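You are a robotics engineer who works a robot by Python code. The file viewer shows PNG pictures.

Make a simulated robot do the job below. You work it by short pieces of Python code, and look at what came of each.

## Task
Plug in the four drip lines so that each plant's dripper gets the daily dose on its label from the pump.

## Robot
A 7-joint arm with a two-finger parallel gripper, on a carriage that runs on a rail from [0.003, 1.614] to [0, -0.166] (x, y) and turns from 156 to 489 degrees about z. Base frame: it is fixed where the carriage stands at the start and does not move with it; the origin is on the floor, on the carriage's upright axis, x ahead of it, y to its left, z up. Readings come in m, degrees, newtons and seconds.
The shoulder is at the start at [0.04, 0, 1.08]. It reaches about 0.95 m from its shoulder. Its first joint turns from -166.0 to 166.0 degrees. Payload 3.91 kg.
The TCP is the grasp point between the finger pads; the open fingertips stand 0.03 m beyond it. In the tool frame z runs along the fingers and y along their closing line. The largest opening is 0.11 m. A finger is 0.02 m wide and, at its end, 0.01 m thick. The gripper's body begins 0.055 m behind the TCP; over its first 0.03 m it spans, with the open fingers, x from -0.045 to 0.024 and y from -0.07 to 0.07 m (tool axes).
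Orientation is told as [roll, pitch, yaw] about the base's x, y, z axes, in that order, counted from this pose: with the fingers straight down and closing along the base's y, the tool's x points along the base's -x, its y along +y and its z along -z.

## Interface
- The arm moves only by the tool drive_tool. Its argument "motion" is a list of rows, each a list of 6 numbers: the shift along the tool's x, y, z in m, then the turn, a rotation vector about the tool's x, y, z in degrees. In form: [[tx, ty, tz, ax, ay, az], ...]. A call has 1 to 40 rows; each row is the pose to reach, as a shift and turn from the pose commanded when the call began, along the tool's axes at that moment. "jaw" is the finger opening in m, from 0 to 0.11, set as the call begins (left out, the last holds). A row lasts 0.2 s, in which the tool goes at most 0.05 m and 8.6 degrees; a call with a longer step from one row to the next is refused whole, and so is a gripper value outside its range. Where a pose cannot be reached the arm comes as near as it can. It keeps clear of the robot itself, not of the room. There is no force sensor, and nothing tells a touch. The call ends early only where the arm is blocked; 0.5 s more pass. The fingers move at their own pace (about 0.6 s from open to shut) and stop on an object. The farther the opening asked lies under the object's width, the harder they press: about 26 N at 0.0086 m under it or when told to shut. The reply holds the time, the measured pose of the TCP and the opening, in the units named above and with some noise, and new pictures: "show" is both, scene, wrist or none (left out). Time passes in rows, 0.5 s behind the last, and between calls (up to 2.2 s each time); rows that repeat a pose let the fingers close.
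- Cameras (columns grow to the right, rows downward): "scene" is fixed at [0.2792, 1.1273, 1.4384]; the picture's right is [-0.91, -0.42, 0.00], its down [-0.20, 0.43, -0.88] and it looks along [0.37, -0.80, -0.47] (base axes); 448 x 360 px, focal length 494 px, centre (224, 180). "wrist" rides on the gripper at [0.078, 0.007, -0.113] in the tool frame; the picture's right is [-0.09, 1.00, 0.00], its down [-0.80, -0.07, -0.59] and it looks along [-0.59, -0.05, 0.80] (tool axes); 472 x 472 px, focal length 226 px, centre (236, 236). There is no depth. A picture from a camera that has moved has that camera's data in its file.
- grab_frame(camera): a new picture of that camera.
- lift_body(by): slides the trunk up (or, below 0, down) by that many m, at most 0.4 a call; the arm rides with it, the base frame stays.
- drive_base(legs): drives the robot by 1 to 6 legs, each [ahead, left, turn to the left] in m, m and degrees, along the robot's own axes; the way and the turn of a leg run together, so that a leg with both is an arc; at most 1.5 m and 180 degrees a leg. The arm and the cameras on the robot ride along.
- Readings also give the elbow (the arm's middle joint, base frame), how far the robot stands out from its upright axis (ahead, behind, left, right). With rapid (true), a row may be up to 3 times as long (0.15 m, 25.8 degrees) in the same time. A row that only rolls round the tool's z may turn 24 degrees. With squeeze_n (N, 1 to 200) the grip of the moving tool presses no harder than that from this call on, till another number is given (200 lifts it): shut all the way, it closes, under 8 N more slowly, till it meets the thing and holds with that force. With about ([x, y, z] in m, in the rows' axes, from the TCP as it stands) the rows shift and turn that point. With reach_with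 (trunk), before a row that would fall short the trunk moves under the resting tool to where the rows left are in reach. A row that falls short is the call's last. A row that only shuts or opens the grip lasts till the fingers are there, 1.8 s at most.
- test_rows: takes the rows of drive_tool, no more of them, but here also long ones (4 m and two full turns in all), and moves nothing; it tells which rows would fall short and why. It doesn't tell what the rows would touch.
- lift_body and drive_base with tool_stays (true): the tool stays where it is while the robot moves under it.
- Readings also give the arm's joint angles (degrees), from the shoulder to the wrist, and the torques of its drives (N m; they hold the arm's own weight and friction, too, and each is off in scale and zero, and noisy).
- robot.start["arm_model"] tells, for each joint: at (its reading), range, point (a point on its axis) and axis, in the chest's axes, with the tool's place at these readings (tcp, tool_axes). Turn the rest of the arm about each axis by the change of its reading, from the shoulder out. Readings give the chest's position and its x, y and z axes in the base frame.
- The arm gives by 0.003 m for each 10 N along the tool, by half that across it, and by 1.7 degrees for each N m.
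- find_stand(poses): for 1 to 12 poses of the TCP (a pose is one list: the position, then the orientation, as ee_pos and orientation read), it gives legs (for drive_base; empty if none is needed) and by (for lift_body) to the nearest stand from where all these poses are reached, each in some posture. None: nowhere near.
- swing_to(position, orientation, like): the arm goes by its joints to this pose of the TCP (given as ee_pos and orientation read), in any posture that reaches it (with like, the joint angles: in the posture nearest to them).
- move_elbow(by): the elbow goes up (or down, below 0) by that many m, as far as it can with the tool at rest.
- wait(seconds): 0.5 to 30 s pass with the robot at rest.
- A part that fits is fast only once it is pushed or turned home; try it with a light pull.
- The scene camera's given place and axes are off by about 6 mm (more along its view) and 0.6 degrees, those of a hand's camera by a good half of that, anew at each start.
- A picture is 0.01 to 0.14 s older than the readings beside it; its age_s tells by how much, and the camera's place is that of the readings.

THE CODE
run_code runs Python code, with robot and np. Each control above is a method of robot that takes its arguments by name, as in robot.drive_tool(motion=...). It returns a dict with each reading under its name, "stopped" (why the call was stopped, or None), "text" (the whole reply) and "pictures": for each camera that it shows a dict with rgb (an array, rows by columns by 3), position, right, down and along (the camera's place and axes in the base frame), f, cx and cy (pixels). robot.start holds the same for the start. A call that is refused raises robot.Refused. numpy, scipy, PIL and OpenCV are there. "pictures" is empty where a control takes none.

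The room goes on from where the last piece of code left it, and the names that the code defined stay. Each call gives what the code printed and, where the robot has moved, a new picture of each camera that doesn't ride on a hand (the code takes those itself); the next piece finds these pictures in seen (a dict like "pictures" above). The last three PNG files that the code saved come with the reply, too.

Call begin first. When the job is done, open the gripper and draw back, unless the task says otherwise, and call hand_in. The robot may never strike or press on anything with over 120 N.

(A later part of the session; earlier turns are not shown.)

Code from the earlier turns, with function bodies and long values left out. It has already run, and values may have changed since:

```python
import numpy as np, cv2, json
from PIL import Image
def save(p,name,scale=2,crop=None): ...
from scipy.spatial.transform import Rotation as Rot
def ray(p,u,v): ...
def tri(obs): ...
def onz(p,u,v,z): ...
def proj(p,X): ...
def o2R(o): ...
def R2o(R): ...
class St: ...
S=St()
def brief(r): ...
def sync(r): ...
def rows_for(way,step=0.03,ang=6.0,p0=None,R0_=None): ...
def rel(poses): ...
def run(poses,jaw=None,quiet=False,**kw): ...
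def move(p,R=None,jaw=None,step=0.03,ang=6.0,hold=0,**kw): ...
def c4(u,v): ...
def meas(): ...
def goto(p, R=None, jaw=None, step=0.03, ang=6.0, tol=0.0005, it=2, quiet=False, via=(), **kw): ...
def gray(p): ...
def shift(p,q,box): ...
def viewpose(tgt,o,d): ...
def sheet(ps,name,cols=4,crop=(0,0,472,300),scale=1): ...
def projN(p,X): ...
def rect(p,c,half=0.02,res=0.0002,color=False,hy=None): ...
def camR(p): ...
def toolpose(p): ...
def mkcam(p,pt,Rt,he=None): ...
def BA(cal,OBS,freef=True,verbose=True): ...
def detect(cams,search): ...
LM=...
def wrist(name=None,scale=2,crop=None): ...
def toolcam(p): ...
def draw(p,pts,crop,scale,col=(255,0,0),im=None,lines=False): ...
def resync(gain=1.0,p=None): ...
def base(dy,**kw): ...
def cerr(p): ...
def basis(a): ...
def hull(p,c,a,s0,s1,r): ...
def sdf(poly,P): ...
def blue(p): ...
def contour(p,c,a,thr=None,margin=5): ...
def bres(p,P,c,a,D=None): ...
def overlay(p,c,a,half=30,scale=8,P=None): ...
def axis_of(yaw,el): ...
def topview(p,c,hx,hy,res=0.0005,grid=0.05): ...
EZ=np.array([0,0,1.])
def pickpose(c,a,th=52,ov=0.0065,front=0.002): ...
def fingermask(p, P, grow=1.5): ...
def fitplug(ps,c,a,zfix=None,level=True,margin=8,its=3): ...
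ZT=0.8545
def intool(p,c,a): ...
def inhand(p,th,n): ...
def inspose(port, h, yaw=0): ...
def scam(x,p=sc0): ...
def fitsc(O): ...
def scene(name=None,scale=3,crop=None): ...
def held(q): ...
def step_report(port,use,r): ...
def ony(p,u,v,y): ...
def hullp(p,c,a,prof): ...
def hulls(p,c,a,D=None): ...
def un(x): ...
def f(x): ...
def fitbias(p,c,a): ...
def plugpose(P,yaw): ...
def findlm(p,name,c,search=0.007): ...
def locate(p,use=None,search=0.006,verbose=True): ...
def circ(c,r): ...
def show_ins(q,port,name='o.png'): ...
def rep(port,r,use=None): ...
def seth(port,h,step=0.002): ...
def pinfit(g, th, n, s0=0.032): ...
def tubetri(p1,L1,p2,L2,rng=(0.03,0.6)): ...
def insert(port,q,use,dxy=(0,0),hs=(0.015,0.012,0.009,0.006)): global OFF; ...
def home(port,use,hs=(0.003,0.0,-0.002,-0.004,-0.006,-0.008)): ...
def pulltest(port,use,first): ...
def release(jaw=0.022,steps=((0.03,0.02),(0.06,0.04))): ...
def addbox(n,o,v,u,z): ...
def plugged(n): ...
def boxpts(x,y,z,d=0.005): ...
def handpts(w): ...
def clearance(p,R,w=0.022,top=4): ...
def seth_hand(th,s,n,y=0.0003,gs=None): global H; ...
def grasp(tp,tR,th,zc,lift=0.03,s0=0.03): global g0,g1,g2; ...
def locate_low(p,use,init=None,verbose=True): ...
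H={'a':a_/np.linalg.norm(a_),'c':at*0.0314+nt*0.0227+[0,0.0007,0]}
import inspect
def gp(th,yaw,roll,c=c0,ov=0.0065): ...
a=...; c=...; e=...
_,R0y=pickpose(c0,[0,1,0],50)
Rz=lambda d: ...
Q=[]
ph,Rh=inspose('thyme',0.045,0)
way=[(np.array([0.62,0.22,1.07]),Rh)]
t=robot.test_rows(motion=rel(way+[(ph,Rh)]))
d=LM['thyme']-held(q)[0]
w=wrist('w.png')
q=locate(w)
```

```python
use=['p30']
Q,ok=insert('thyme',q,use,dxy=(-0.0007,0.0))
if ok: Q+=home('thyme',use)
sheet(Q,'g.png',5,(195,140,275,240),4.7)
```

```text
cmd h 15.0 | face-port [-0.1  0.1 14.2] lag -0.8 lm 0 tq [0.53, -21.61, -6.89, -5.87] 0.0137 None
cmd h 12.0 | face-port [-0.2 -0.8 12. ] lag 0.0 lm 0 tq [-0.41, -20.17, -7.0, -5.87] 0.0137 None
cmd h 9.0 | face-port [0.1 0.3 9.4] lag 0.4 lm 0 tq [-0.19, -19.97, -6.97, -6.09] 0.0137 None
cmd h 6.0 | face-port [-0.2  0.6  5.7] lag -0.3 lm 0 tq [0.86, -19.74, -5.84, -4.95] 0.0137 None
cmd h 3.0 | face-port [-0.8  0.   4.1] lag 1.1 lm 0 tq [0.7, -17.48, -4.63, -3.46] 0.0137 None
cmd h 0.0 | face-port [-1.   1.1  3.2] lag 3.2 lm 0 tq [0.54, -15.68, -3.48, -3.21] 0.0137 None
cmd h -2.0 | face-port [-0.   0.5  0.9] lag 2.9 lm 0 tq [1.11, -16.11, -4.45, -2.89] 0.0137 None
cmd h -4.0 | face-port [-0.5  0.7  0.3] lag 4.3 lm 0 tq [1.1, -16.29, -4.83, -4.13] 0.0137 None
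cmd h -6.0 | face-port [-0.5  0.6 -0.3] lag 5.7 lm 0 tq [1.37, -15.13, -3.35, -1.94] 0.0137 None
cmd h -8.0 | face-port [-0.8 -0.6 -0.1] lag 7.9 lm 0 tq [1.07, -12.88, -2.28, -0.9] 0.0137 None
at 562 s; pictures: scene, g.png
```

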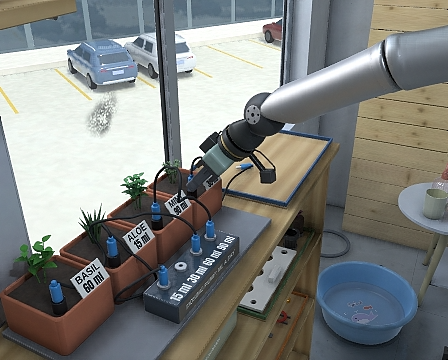

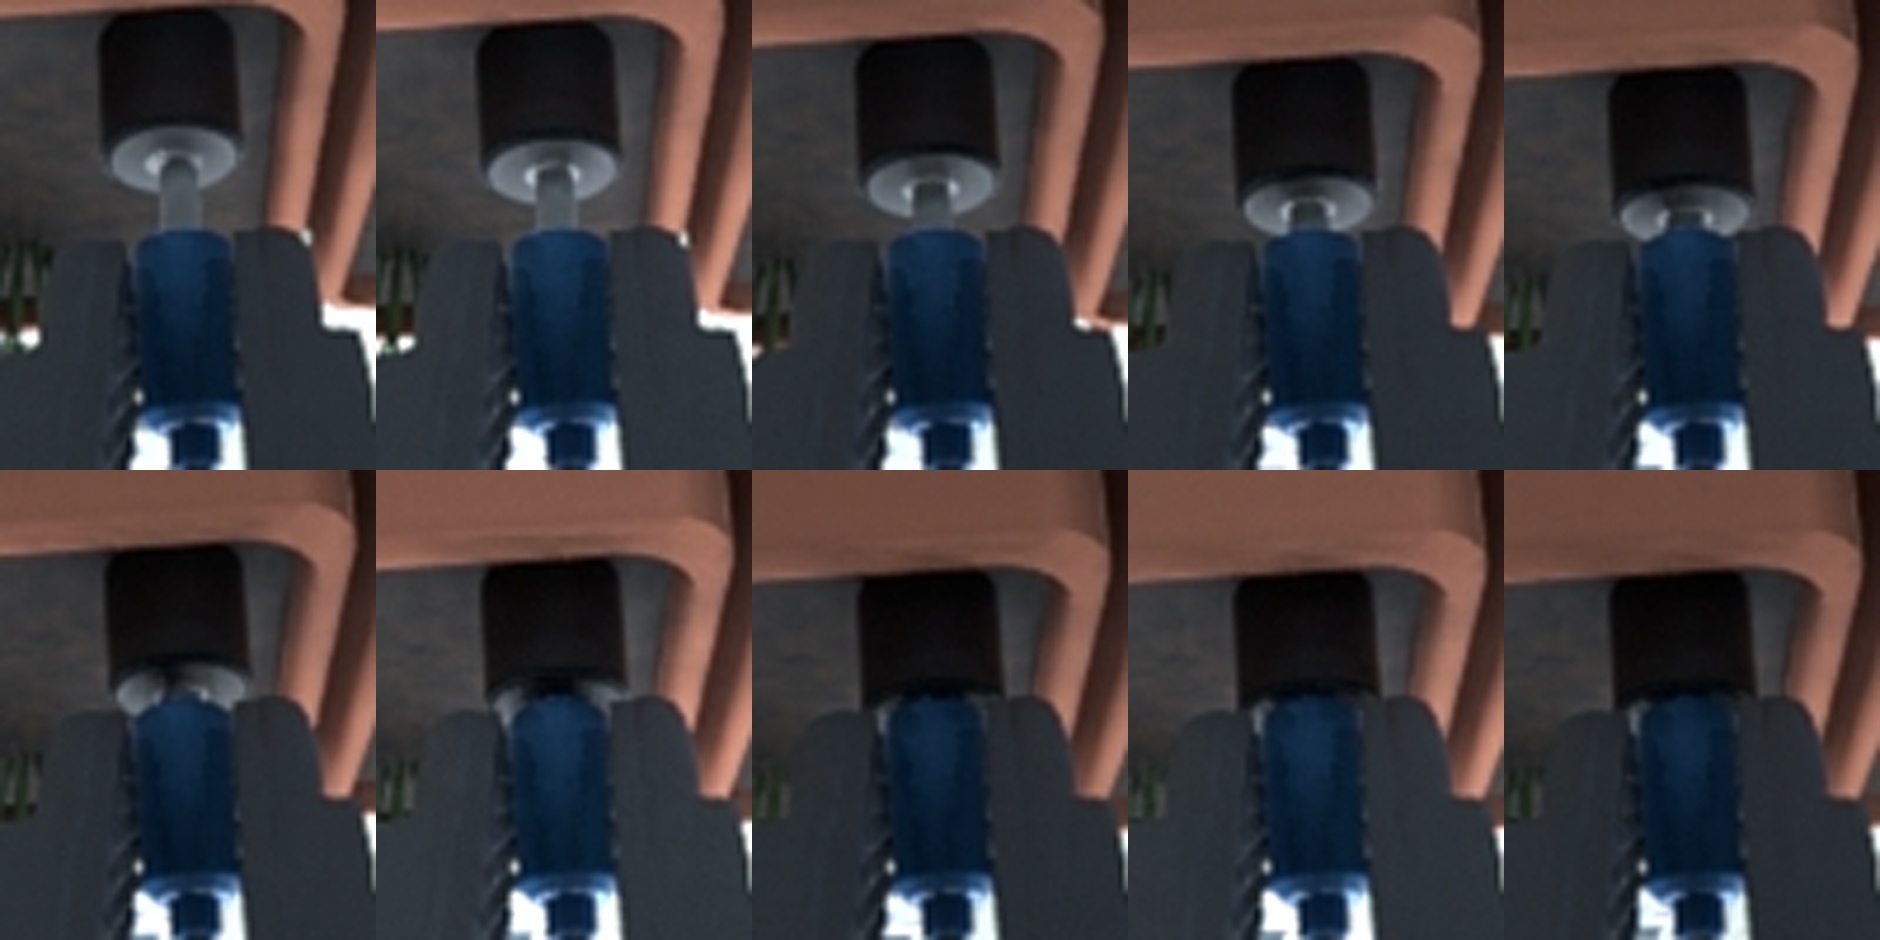

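```python
Q2=pulltest('thyme',use,Q[-1])
```

```text
cmd h 2.5 | face-port [-0.6  0.5 -0.6] lag -3.1 lm 0 tq [0.3, -23.24, -9.01, -7.48] 0.0137 None
cmd h -6.0 | face-port [-1.6 -0.3 -0.6] lag 5.4 lm 0 tq [-0.31, -15.71, -2.94, -3.09] 0.0137 None
cmd h -0.5 | face-port [-1.   0.7  0.1] lag 0.6 lm 0 tq [0.33, -19.9, -6.75, -6.49] 0.0137 None
at 565 s; pictures: scene, g.png
```

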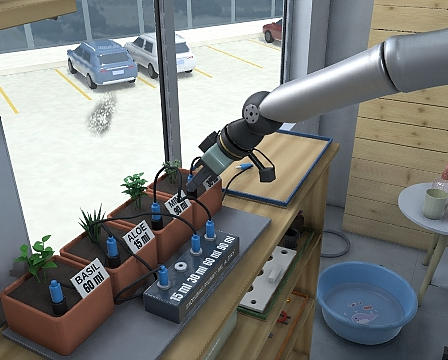

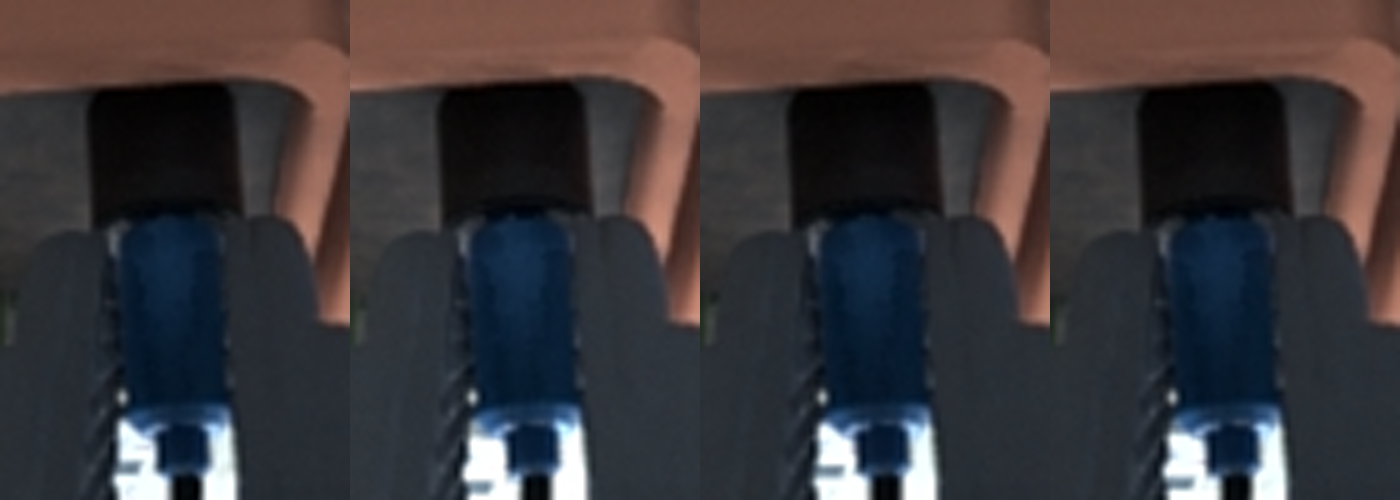

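```python
r=release(0.024,((0.035,0.015),(0.06,0.07))); plugged('thyme'); brief(r)
wb=wrist()
r=move([0.60,0.20,1.10],o2R([0,-25,0]),step=0.02,quiet=True)
r=move([0.66,0.10,1.02],o2R([0,-25,0]),step=0.02,hold=1)
wa=wrist(); sheet([wb,wa],'g.png',2,(0,0,472,300),2)
s=scene('s.png',5,(150,100,340,230))
```

```text
t 570.5 pos [0.612, 0.3534, 1.0549] ori [0.1, -39.9, -0.3] w 0.0237 q [-72.5, 41.4, -66.3, 104.8, 55.1, 24.2, -17.4] stopped None
t 574.7 pos [0.6625, 0.0997, 1.02] ori [0.0, -25.0, -0.1] w 0.0237 q [-33.4, 42.2, -56.0, 95.9, 57.8, 43.5, -44.2] stopped None
   err mm [ 2.5 -0.3  0. ] deg [ 0.  -0.  -0.1]
at 575 s; pictures: scene, g.png, s.png
```

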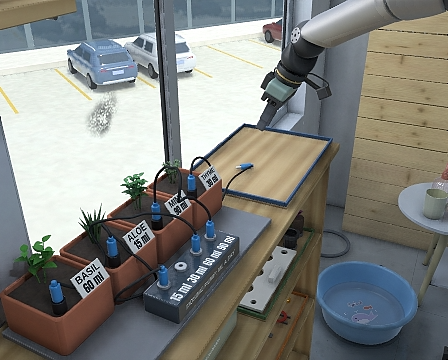

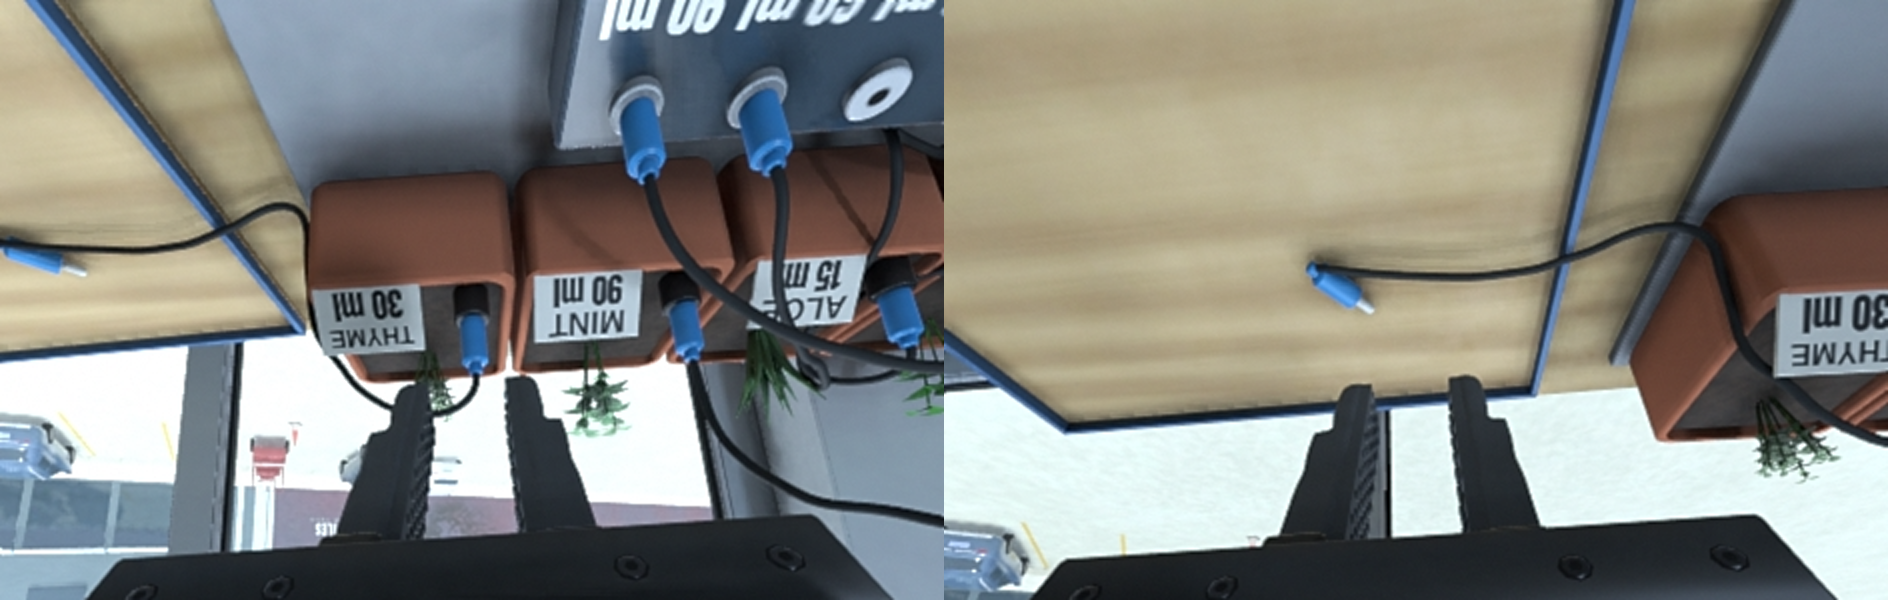

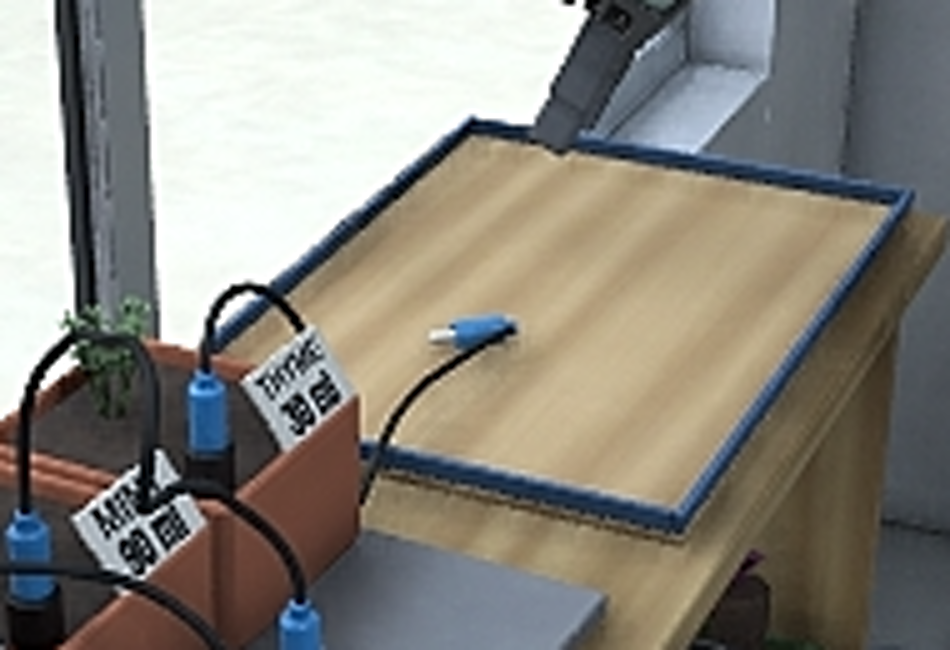

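```python
cg=onz(wa,(1357-944)/2,298/2,ZT); rg=onz(wa,(1315-944)/2,270/2,ZT); ag=(cg-rg)/np.linalg.norm(cg-rg); print(cg,rg,ag)
c,a,e,Ps=fitplug([wa,s],cg,ag,ZT); print(c,a,e,np.degrees(np.arctan2(a[1],a[0])))
Image.fromarray(overlay(wa,c,a,40,9)).save('o.png')
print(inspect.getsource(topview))
```

```text
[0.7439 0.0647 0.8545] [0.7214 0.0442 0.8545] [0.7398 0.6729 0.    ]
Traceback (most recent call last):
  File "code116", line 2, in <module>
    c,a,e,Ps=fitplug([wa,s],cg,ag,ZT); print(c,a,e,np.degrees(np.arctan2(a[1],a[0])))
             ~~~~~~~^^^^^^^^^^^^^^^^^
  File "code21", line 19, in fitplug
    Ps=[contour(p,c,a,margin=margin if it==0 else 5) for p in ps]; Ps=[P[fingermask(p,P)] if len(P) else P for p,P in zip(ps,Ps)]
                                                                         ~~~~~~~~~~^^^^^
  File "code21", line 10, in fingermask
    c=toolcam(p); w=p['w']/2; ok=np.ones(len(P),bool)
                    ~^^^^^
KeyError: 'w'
at 575 s; pictures: none, as the robot has not moved
```

```python
c,a,e,Ps=fitplug([wa],cg,ag,ZT); print(c,a,e,np.degrees(np.arctan2(a[1],a[0])))
Image.fromarray(np.hstack([overlay(wa,c,a,40,9),overlay(s,c,a,20,18)])).save('o.png')
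```

```text
[0.7452 0.0642 0.8545] [0.7344 0.6787 0.    ] 0.2731480915811628 42.74223733506232
at 575 s; pictures: o.png
```

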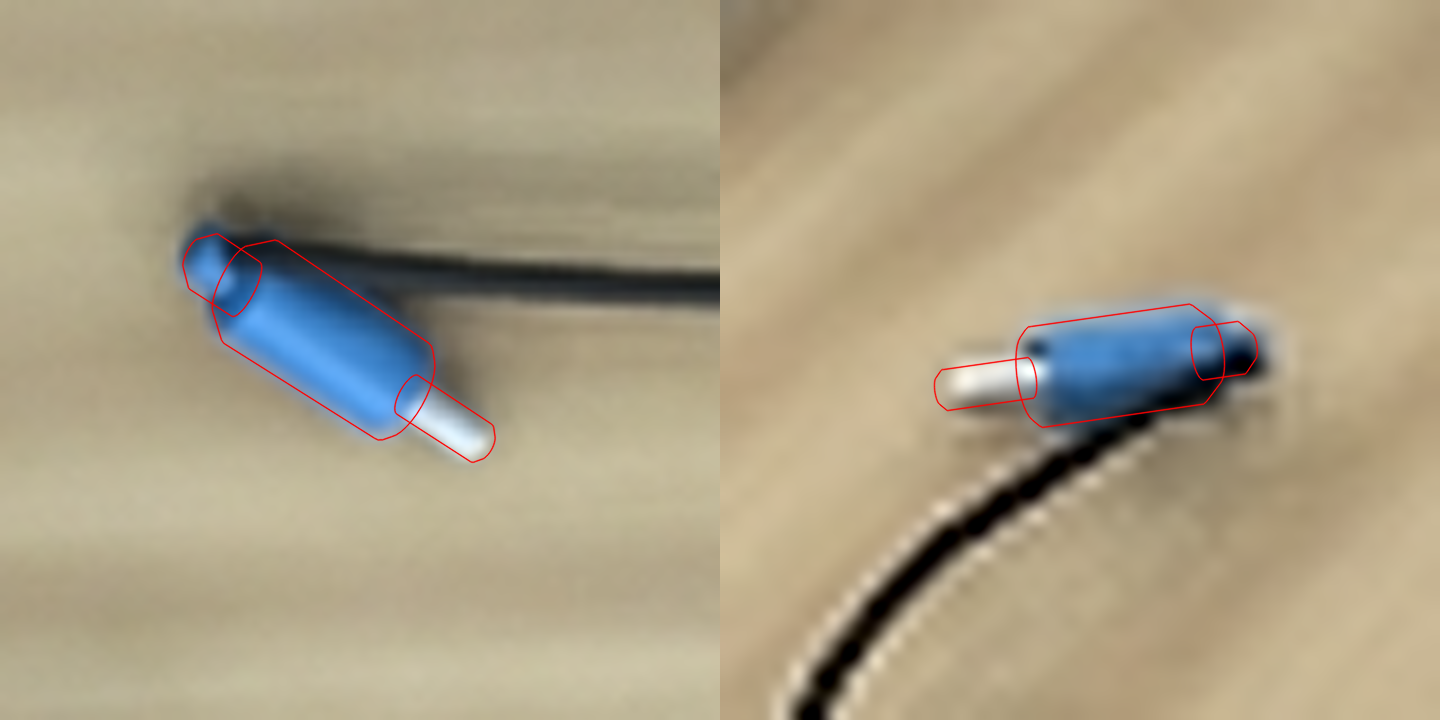

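```python
def pinch(c,a,th=10,back=0.0065,ov=0.005):
    t=np.radians(th); z=a*np.sin(t)-EZ*np.cos(t); e=a*np.cos(t)+EZ*np.sin(t); x=-e
    R=np.stack([x,np.cross(z,x),z],1)
    return c-back*a-ov*EZ-0.03*z+0.01*e,R
tp,tR=pinch(c,a); print(tp,R2o(tR))
print([ (j['range']) for j in robot.start['arm_model']['joints']] if 'joints' in robot.start['arm_model'] else robot.start['arm_model'])
t=robot.test_rows(motion=rel([(tp+[0,0,0.03],tR),(tp,tR)])); print(t['text'])
if 'every row' in t['text']:
    r=move(tp+[0,0,0.06],tR,jaw=0.0205,step=0.02,quiet=True)
    r=move(tp+[0,0,0.025],tR,step=0.012,hold=2)
    p=wrist('w.png'); c1,a1,e,Ps=fitplug([p],c,a,ZT); print(c1,a1,e,p['pt']-S.p)
    Image.fromarray(overlay(p,c1,a1,45,9)).save('o.png')
```

```text
[0.7439 0.0629 0.8808] [  0.     -10.      42.7422]
{'at': [25.46, -3.48, -10.61, 107.93, -0.66, 75.49, -35.88], 'range': [[-164.0, 164.0], [-84.0, 118.0], [-147.0, 147.0], [2.0, 147.0], [-164.0, 164.0], [-115.0, 115.0], [-172.0, 172.0]], 'point': [[0.04, 0.0, -0.16], [0.04, 0.0, 0.0], [0.0337, 0.003, 0.1138], [0.0496, -0.0123, 0.3816], [0.1474, -0.0836, 0.3893], [0.3394, -0.2225, 0.328], [0.3394, -0.2225, 0.258]], 'axis': [[0.0, 0.0, -1.0], [0.4298, 0.9029, 0.0], [-0.0549, 0.0261, 0.9982], [0.5884, 0.8085, 0.0112], [0.7844, -0.5674, -0.2505], [0.5861, 0.8102, 0.0], [0.0, 0.0, -1.0]], 'slides': [False, False, False, False, False, False, False], 'tcp': [0.3394, -0.2225, 0.123], 'tool_axes': [[-1.0, 0.0001, 0.0], [0.0001, 1.0, 0.0], [0.0, 0.0, -1.0]]}
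every row is in reach
t 577.8 pos [0.7439, 0.0625, 0.9048] ori [0.1, -10.3, 42.8] w 0.0203 q [-8.3, 65.3, -40.5, 57.3, 49.6, 66.0, -72.8] stopped None
   err mm [ 0.  -0.4 -1. ] deg [ 0.28 -0.15  0.08]
[0.7458 0.0635 0.8545] [ 0.7481  0.6636 -0.    ] 0.18207603686330384 [ 0.0018  0.0001 -0.0002]
at 578 s; pictures: scene, w.png, o.png
```

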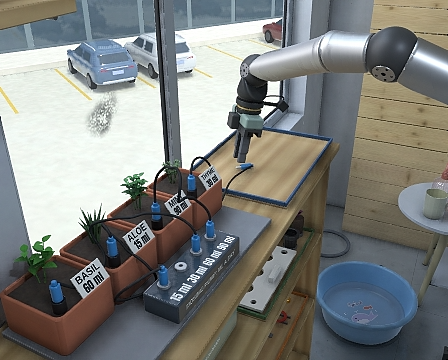

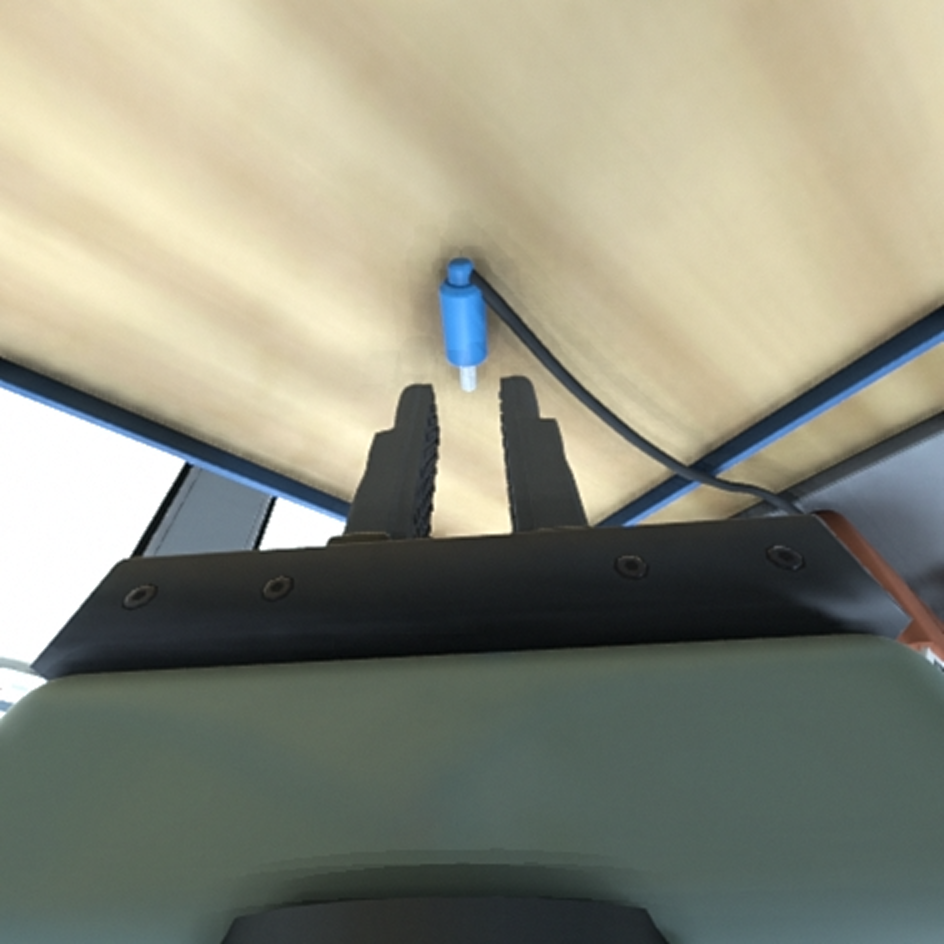

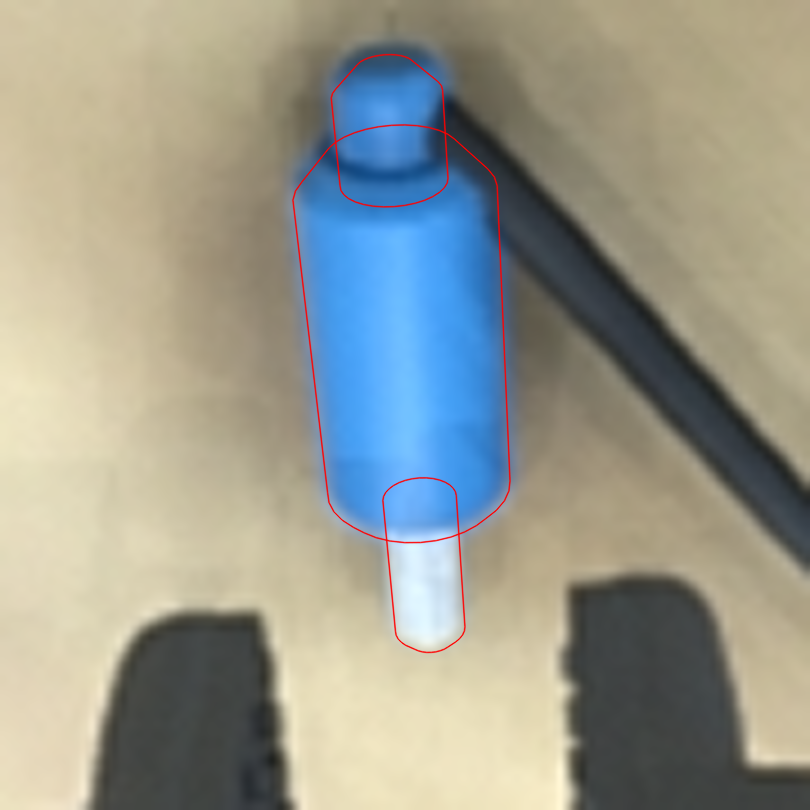

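```python
for uv in [(500/2,305/2),(540/2,352/2),(590/2,402/2)]:
    X=onz(p,*uv,0.8545)-c1; print(np.round([X@a1*1000,X@np.cross(EZ,a1)*1000],1))
off=p['pt']-S.p; off[2]=0
tp,tR=pinch(c1,a1); tp=tp-0.6*off
r=move(tp+a1*0.007+[0,0,0.006],tR,step=0.006,quiet=True)
r=move(tp+a1*0.007,tR,step=0.003,hold=1,quiet=True); ga=wrist(); print(r['joint torques'][:4])
r=move(tp,tR,step=0.003,hold=1); gb=wrist(); print(r['joint torques'][:4])
sheet([ga,gb],'g.png',2,(180,110,300,240),6)
```

```text
[-19.8  12.4]
[-0.8 26.6]
[23.6 47.7]
[0.4, -25.94, -4.53, -6.09]
t 580.8 pos [0.7446, 0.0628, 0.8805] ori [0.1, -10.2, 41.8] w 0.0203 q [-8.0, 66.9, -39.4, 57.7, 50.0, 63.7, -72.5] stopped None
   err mm [ 1.3  0.6 -0.3] deg [ 0.21 -0.08  0.24]
[0.04, -26.15, -4.33, -6.26]
at 581 s; pictures: scene, g.png
```

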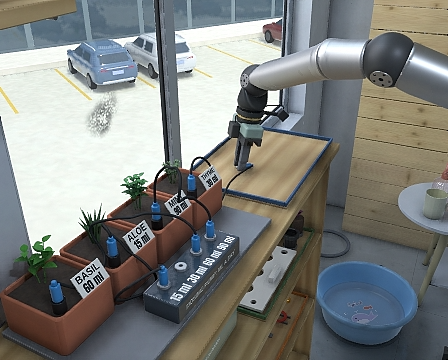

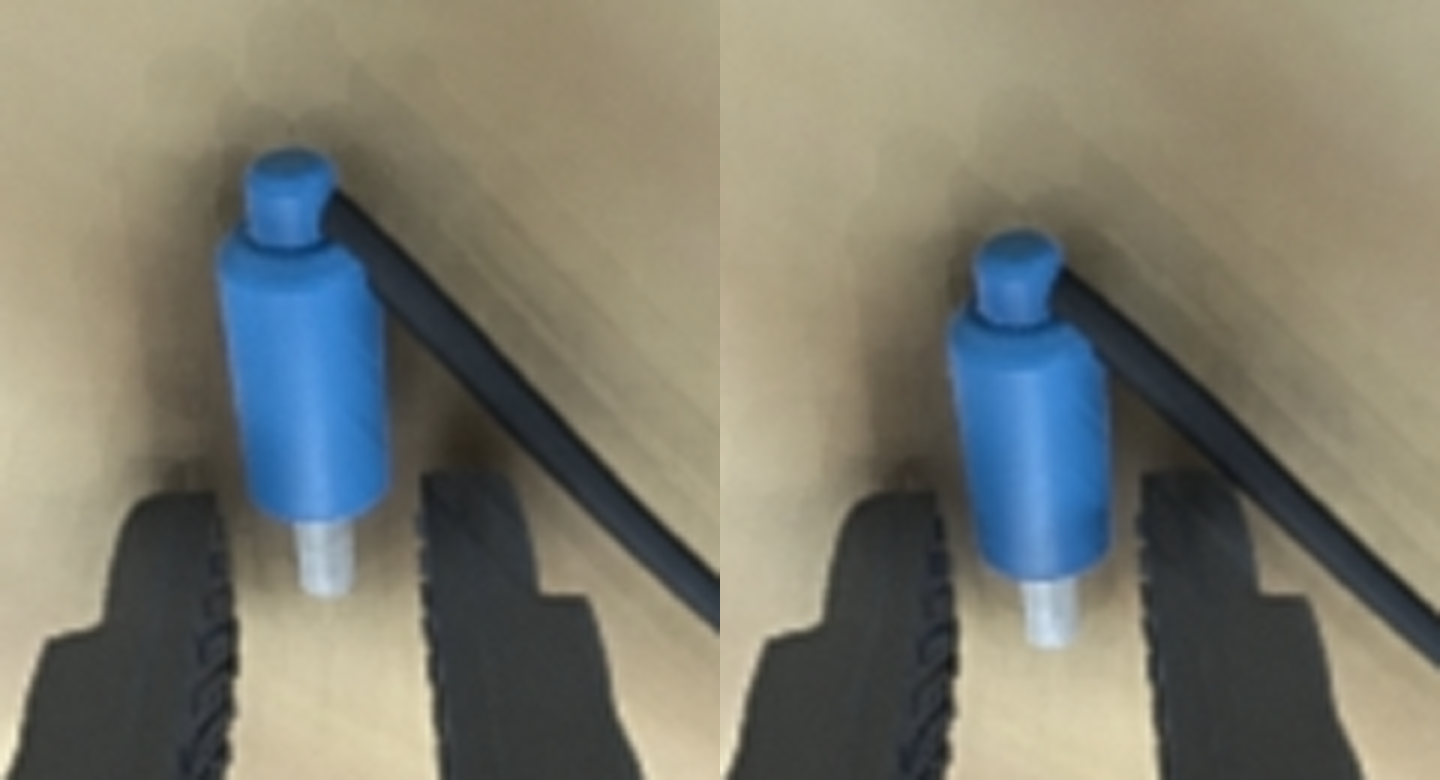

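```python
r=run([(S.p,S.R)]*3,jaw=0.0105,quiet=True); print(r['width']); ga=wrist()
piv=c1-a1*0.032; p0=S.p.copy(); R00=S.R.copy()
way=[]
for k in range(1,9):
    f=k/8; Rr=Rz(-48*f)
    way.append((piv+np.array([0.012,0.004,0])*f+Rr@(p0-piv)+[0,0,0.0015 if k<8 else 0],Rr@R00))
r=run(way+[way[-1]]); gb=wrist()
sheet([ga,gb],'g.png',2,(140,80,340,260),4)
```

```text
0.0142
t 583.9 pos [0.7644, 0.0444, 0.8826] ori [0.3, -10.1, -6.8] w 0.0142 q [-11.7, 72.5, -51.7, 53.9, 56.1, 63.4, -23.4] stopped None
   err mm [1.4 0.7 1.8] deg [ 0.28 -0.13 -0.32]
at 584 s; pictures: scene, g.png
```

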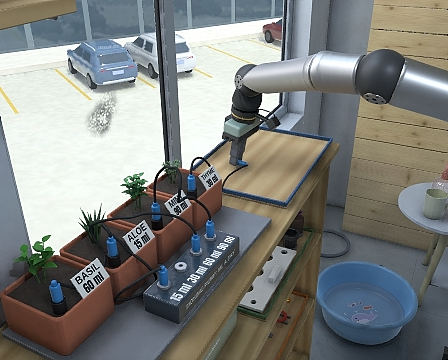

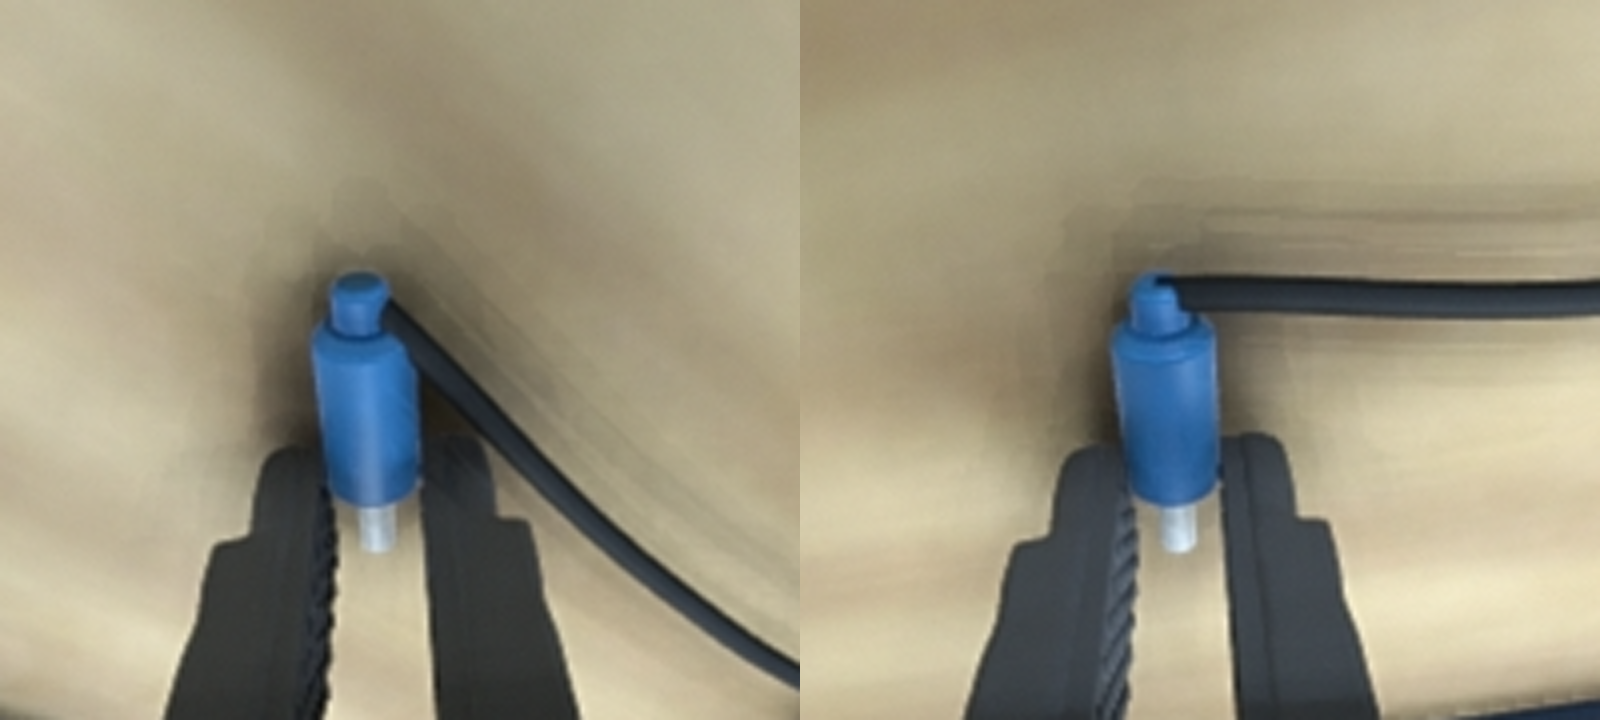

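```python
piv2=piv+[0.012,0.004,0]; Rr=Rz(-7)
r=move(piv2+Rr@(S.p-piv2)-[0,0,0.0007],Rr@S.R,step=0.003,ang=4,hold=1,quiet=True)
r=run([(S.p,S.R)]*3,jaw=0.024,quiet=True); ga=wrist()
r=move(S.p+[0,0,0.04],step=0.008,hold=1); p=wrist()
ag=Rz(-55)@a1; cg=piv2+ag*0.032
c,a,e,Ps=fitplug([p],cg,ag,ZT); print(c,a,e,np.degrees(np.arctan2(a[1],a[0])))
Image.fromarray(np.hstack([overlay(ga,c,a,60,7),overlay(p,c,a,60,7)])).save('o.png')
```

```text
t 587.4 pos [0.763, 0.0396, 0.9208] ori [0.4, -10.2, -13.5] w 0.0241 q [-12.2, 69.7, -53.3, 53.8, 54.0, 66.0, -15.9] stopped None
   err mm [ 0.5 -0.6  0.7] deg [ 0.34 -0.29 -0.01]
[0.7642 0.0409 0.8545] [ 0.9722 -0.2342 -0.    ] 0.16167381356228144 -13.545571061169241
at 587 s; pictures: scene, o.png
```

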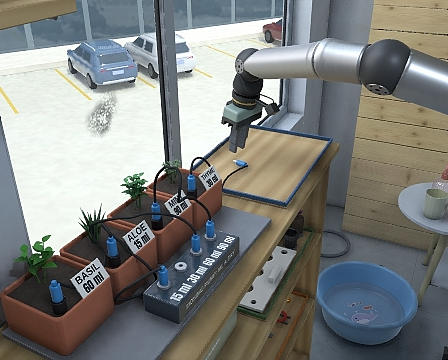

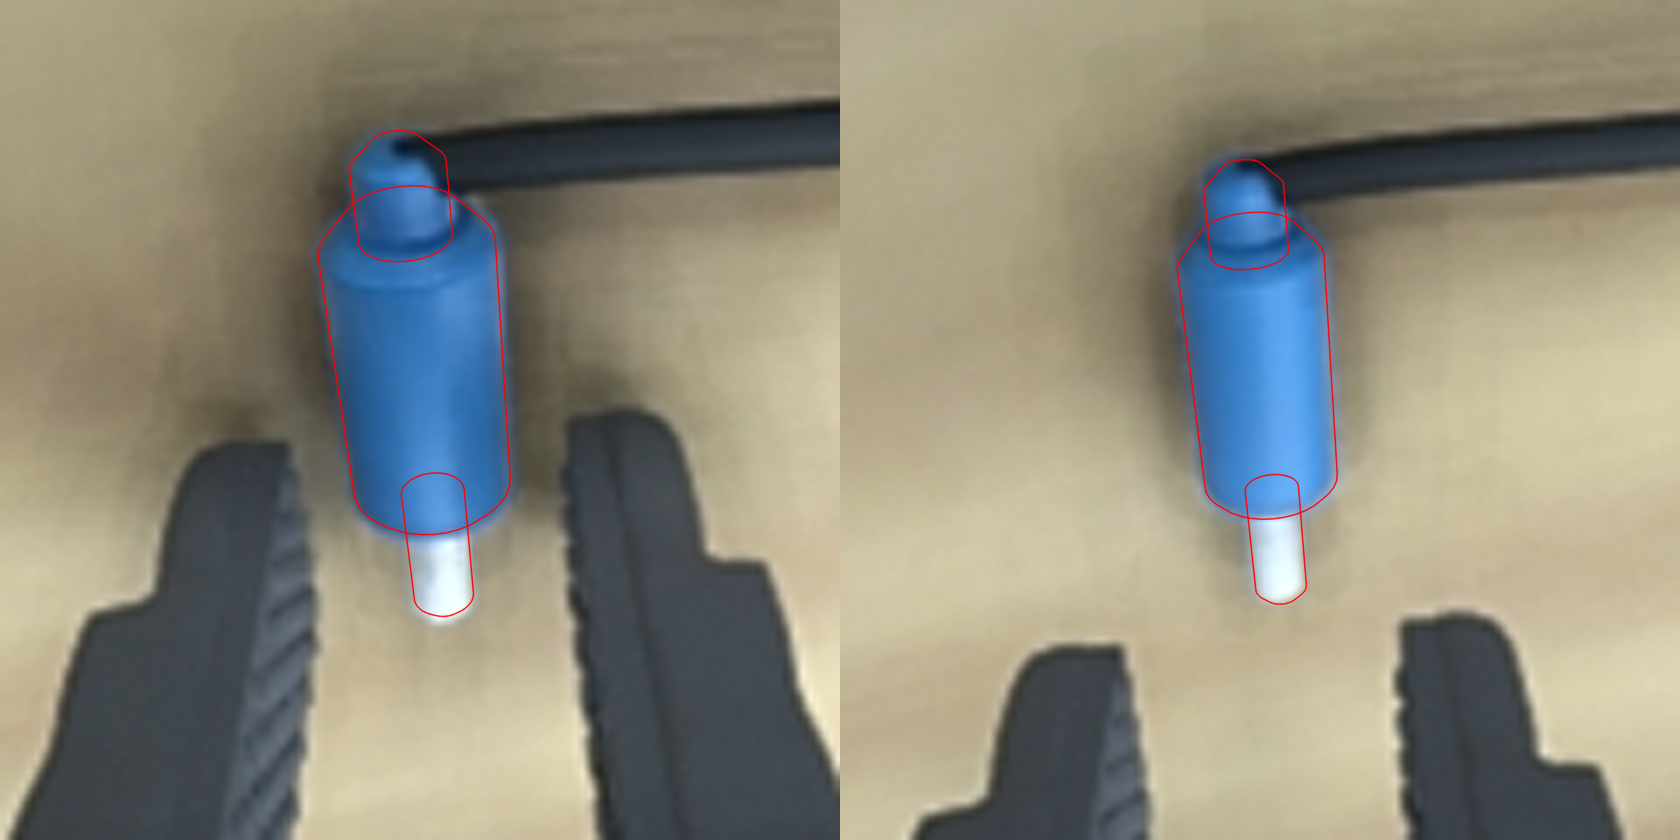

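```python
TH=48
tp,tR=pickpose(c,a,TH); c0=c.copy(); a0=a.copy()
Rroll=lambda R,d: R@Rot.from_rotvec([0,0,np.radians(d)]).as_matrix()
up=tp+[-0.05,0,0.11]
r=move(up,Rroll(tR,-180),step=0.02,ang=6)
r=run([(up,Rroll(tR,-180+15*k)) for k in range(1,7)],jaw=0.023) if False else None
for k in (-120,-60,0):
    r=move(up,Rroll(tR,k),ang=8)
    if r['stopped']: break
```

```text
t 589.5 pos [0.6836, 0.0482, 0.985] ori [0.2, -47.8, -13.8] w 0.0241 q [-26.6, 41.4, -44.7, 106.8, 120.0, 17.0, -96.6] stopped None
   err mm [-0.5  0.  -0.5] deg [ 0.18  0.16 -0.11]
t 591.5 pos [0.6835, 0.0486, 0.9852] ori [44.0, -21.6, -82.4] w 0.0241 q [-15.1, 36.1, -28.5, 107.0, 140.3, 9.9, -64.1] stopped None
   err mm [-0.6  0.4 -0.3] deg [ 0.22 -0.08  0.07]
t 593.5 pos [0.6854, 0.0476, 0.9857] ori [43.5, 22.0, -125.0] w 0.0241 q [-13.6, 35.7, -26.7, 106.7, 141.3, 9.1, -5.9] stopped None
   err mm [ 1.3 -0.6  0.2] deg [ 0.36  0.19 -0.19]
t 595.5 pos [0.6844, 0.0476, 0.9835] ori [0.1, 48.1, 166.6] w 0.0241 q [-13.7, 35.7, -26.6, 107.0, 144.4, 9.3, 50.8] stopped None
   err mm [ 0.3 -0.6 -2. ] deg [-0.09 -0.08  0.07]
at 595 s; pictures: scene
```

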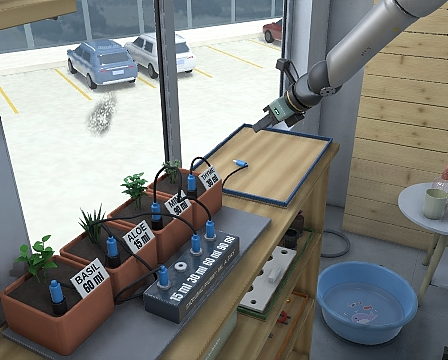

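```python
r=base(-0.15,tool_stays=True)
t=robot.test_rows(motion=rel([(tp+[0,0,0.03],tR),(tp,tR)])); print(t['text'])
if 'every row' in t['text']:
    r=move(tp+[0,0,0.03],tR,jaw=0.023,step=0.012,hold=2)
    p=wrist('w.png'); c,a,e,Ps=fitplug([p],c0,a0,ZT); print(c,a,e,p['pt']-S.p,np.degrees(np.arctan2(a[1],a[0])))
    Image.fromarray(overlay(p,c,a,45,9)).save('o.png')
```

```text
t 599.1 pos [0.685, 0.0447, 0.9853] ori [0.0, 48.0, 166.4] w 0.0241 q [-39.6, 40.4, -39.3, 105.2, 156.0, 2.0, 56.7] stopped None
[0.0026, -0.022, 1.2] [-0.0005, -0.0196, 1.0749]
every row is in reach
t 601.1 pos [0.7347, 0.0492, 0.9055] ori [0.0, 48.0, 166.4] w 0.0229 q [-35.8, 54.6, -38.2, 94.9, 146.5, 5.6, 72.5] stopped None
   err mm [ 0.6  1.  -0. ] deg [-0.   -0.   -0.05]
[0.763  0.0375 0.8545] [ 0.9597 -0.2811  0.    ] 6.010778680537329 [-0.0005 -0.0003 -0.0013] -16.328142051893415
at 601 s; pictures: scene, w.png, o.png
```

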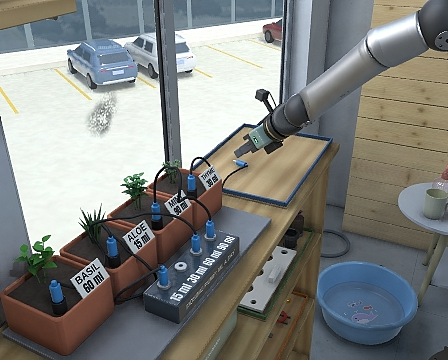

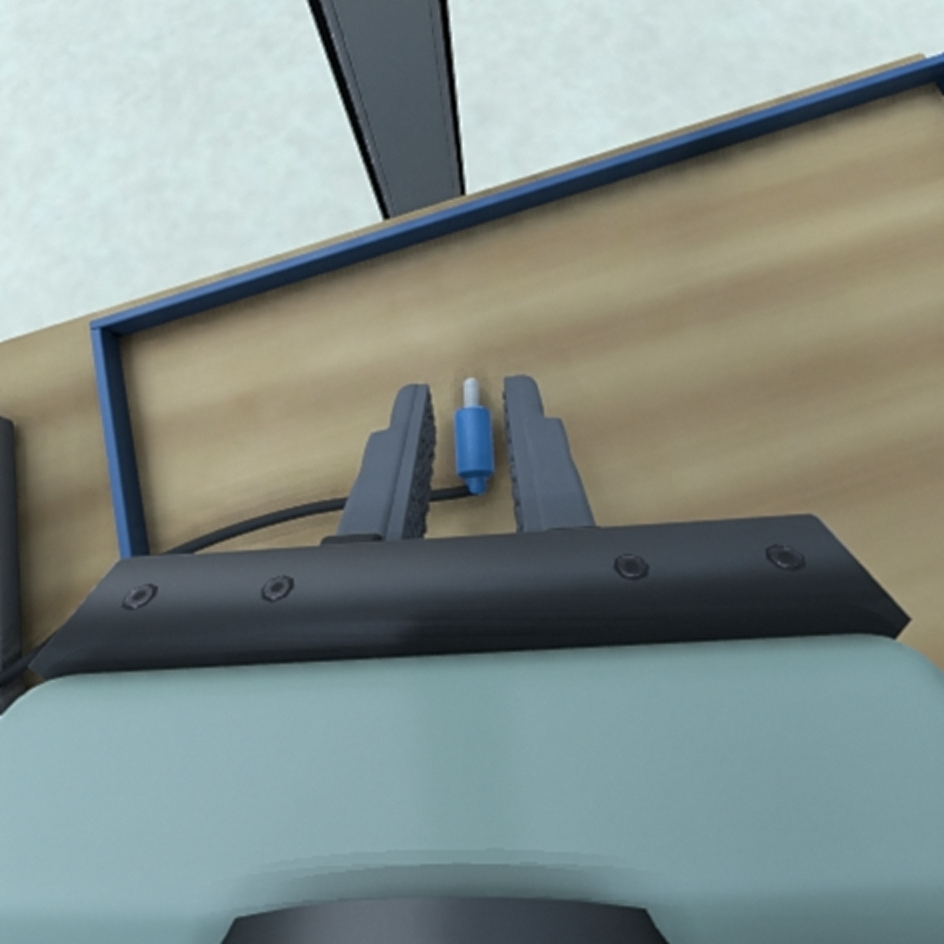

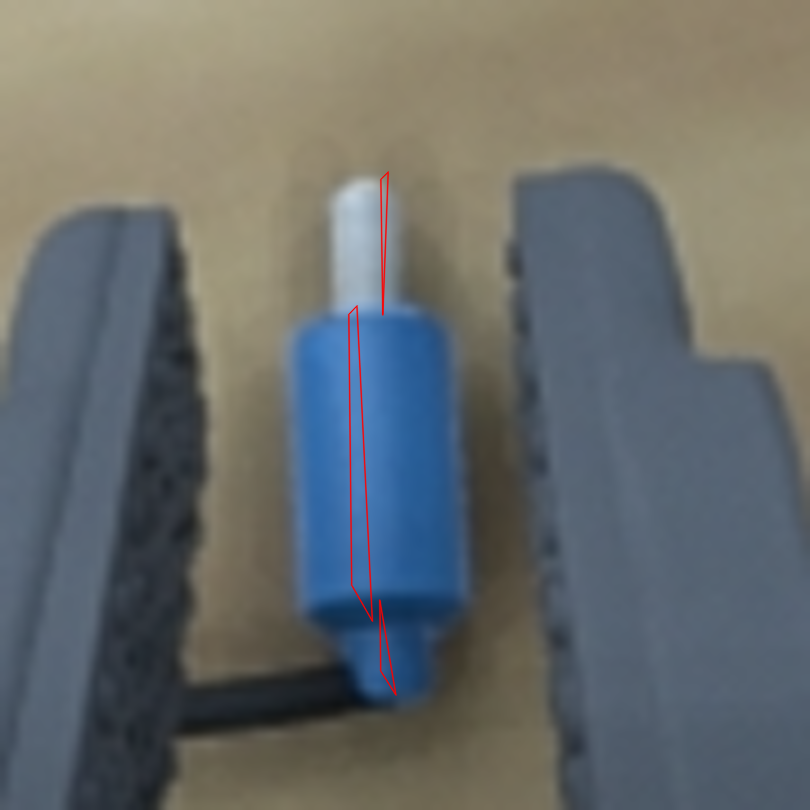

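```python
import types
for n,f in list(globals().items()):
    if isinstance(f,types.FunctionType) and f.__globals__ is globals():
        names=set(f.__code__.co_names)
        for k in f.__code__.co_consts:
            if isinstance(k,types.CodeType): names|=set(k.co_names)
        hit=names&{'TH','up','off','piv','way','Rr','p0','R00','Rz','ga','gb','ag','cg','rg','Rh','ph','gp','a0','c0','a1','c1','X','Q2','wa','wb'}
        if hit: print(n,hit)
```

```text
hull {'TH'}
hullp {'TH'}
handpts {'TH'}
at 601 s; pictures: none, as the robot has not moved
```

```python
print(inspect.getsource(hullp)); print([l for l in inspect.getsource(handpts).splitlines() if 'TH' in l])
TH=np.linspace(0,2*np.pi,48,endpoint=False)
c,a,e,Ps=fitplug([p],c0,a0,ZT); print(c,a,e,p['pt']-S.p,np.degrees(np.arctan2(a[1],a[0])))
Image.fromarray(overlay(p,c,a,45,9)).save('o.png')
```

```text
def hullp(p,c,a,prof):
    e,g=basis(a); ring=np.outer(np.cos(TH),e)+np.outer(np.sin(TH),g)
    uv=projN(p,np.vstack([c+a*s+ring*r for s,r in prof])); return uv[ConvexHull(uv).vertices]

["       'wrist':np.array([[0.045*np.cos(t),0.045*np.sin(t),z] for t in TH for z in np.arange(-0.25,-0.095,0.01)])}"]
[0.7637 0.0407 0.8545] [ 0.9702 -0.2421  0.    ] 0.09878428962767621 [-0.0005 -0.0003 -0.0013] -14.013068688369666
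at 601 s; pictures: o.png
```

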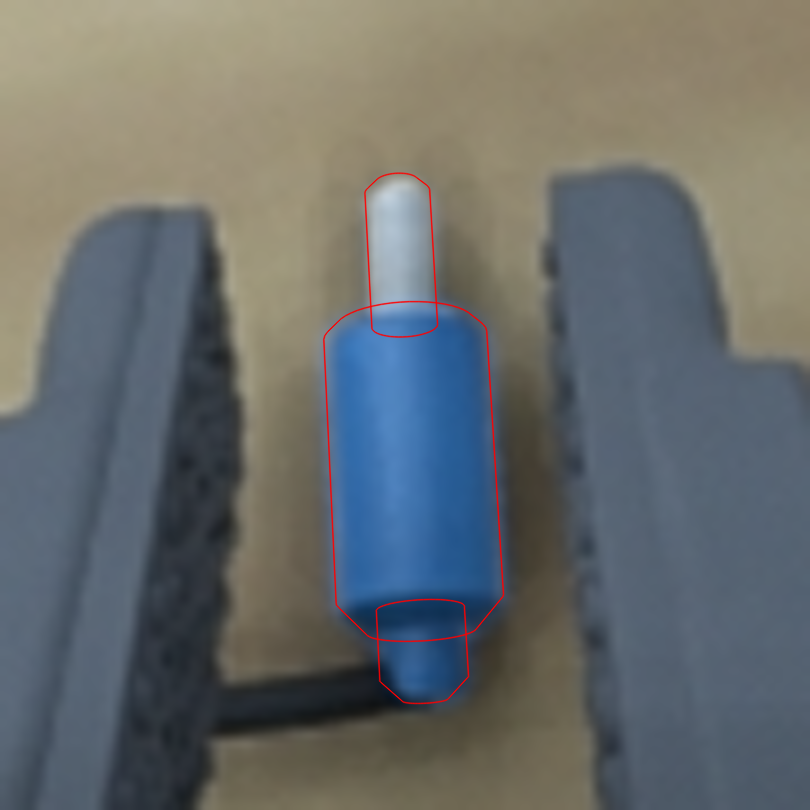

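```python
d=(c-c0)-(p['pt']-S.p); d[2]=0; tp2=tp+d; print(d)
grasp(tp2,tR,48,ZT,s0=0.031); print(H); brief(S.last)
```

```text
[0.     0.0002 0.    ]
tq [-0.14, -21.47, -6.59, -5.45]
z err [ 0.9 -0.2  0.4 -0.5] tq [0.27, -22.31, -6.48, -5.24] None
width 0.0136
n 0.021594036220916695
pin fit s,y mm [31.6139 -0.4776] bias px -0.67 res 0.2
{'a': array([0.6691, 0.    , 0.7431]), 'c': array([0.0049, 0.0001, 0.0377])}
t 605.5 pos [0.7354, 0.0483, 0.9079] ori [0.1, 48.0, 166.5] w 0.0136 q [-36.1, 54.8, -38.8, 94.7, 142.1, 5.7, 77.2] stopped None
at 605 s; pictures: scene, o.png
```

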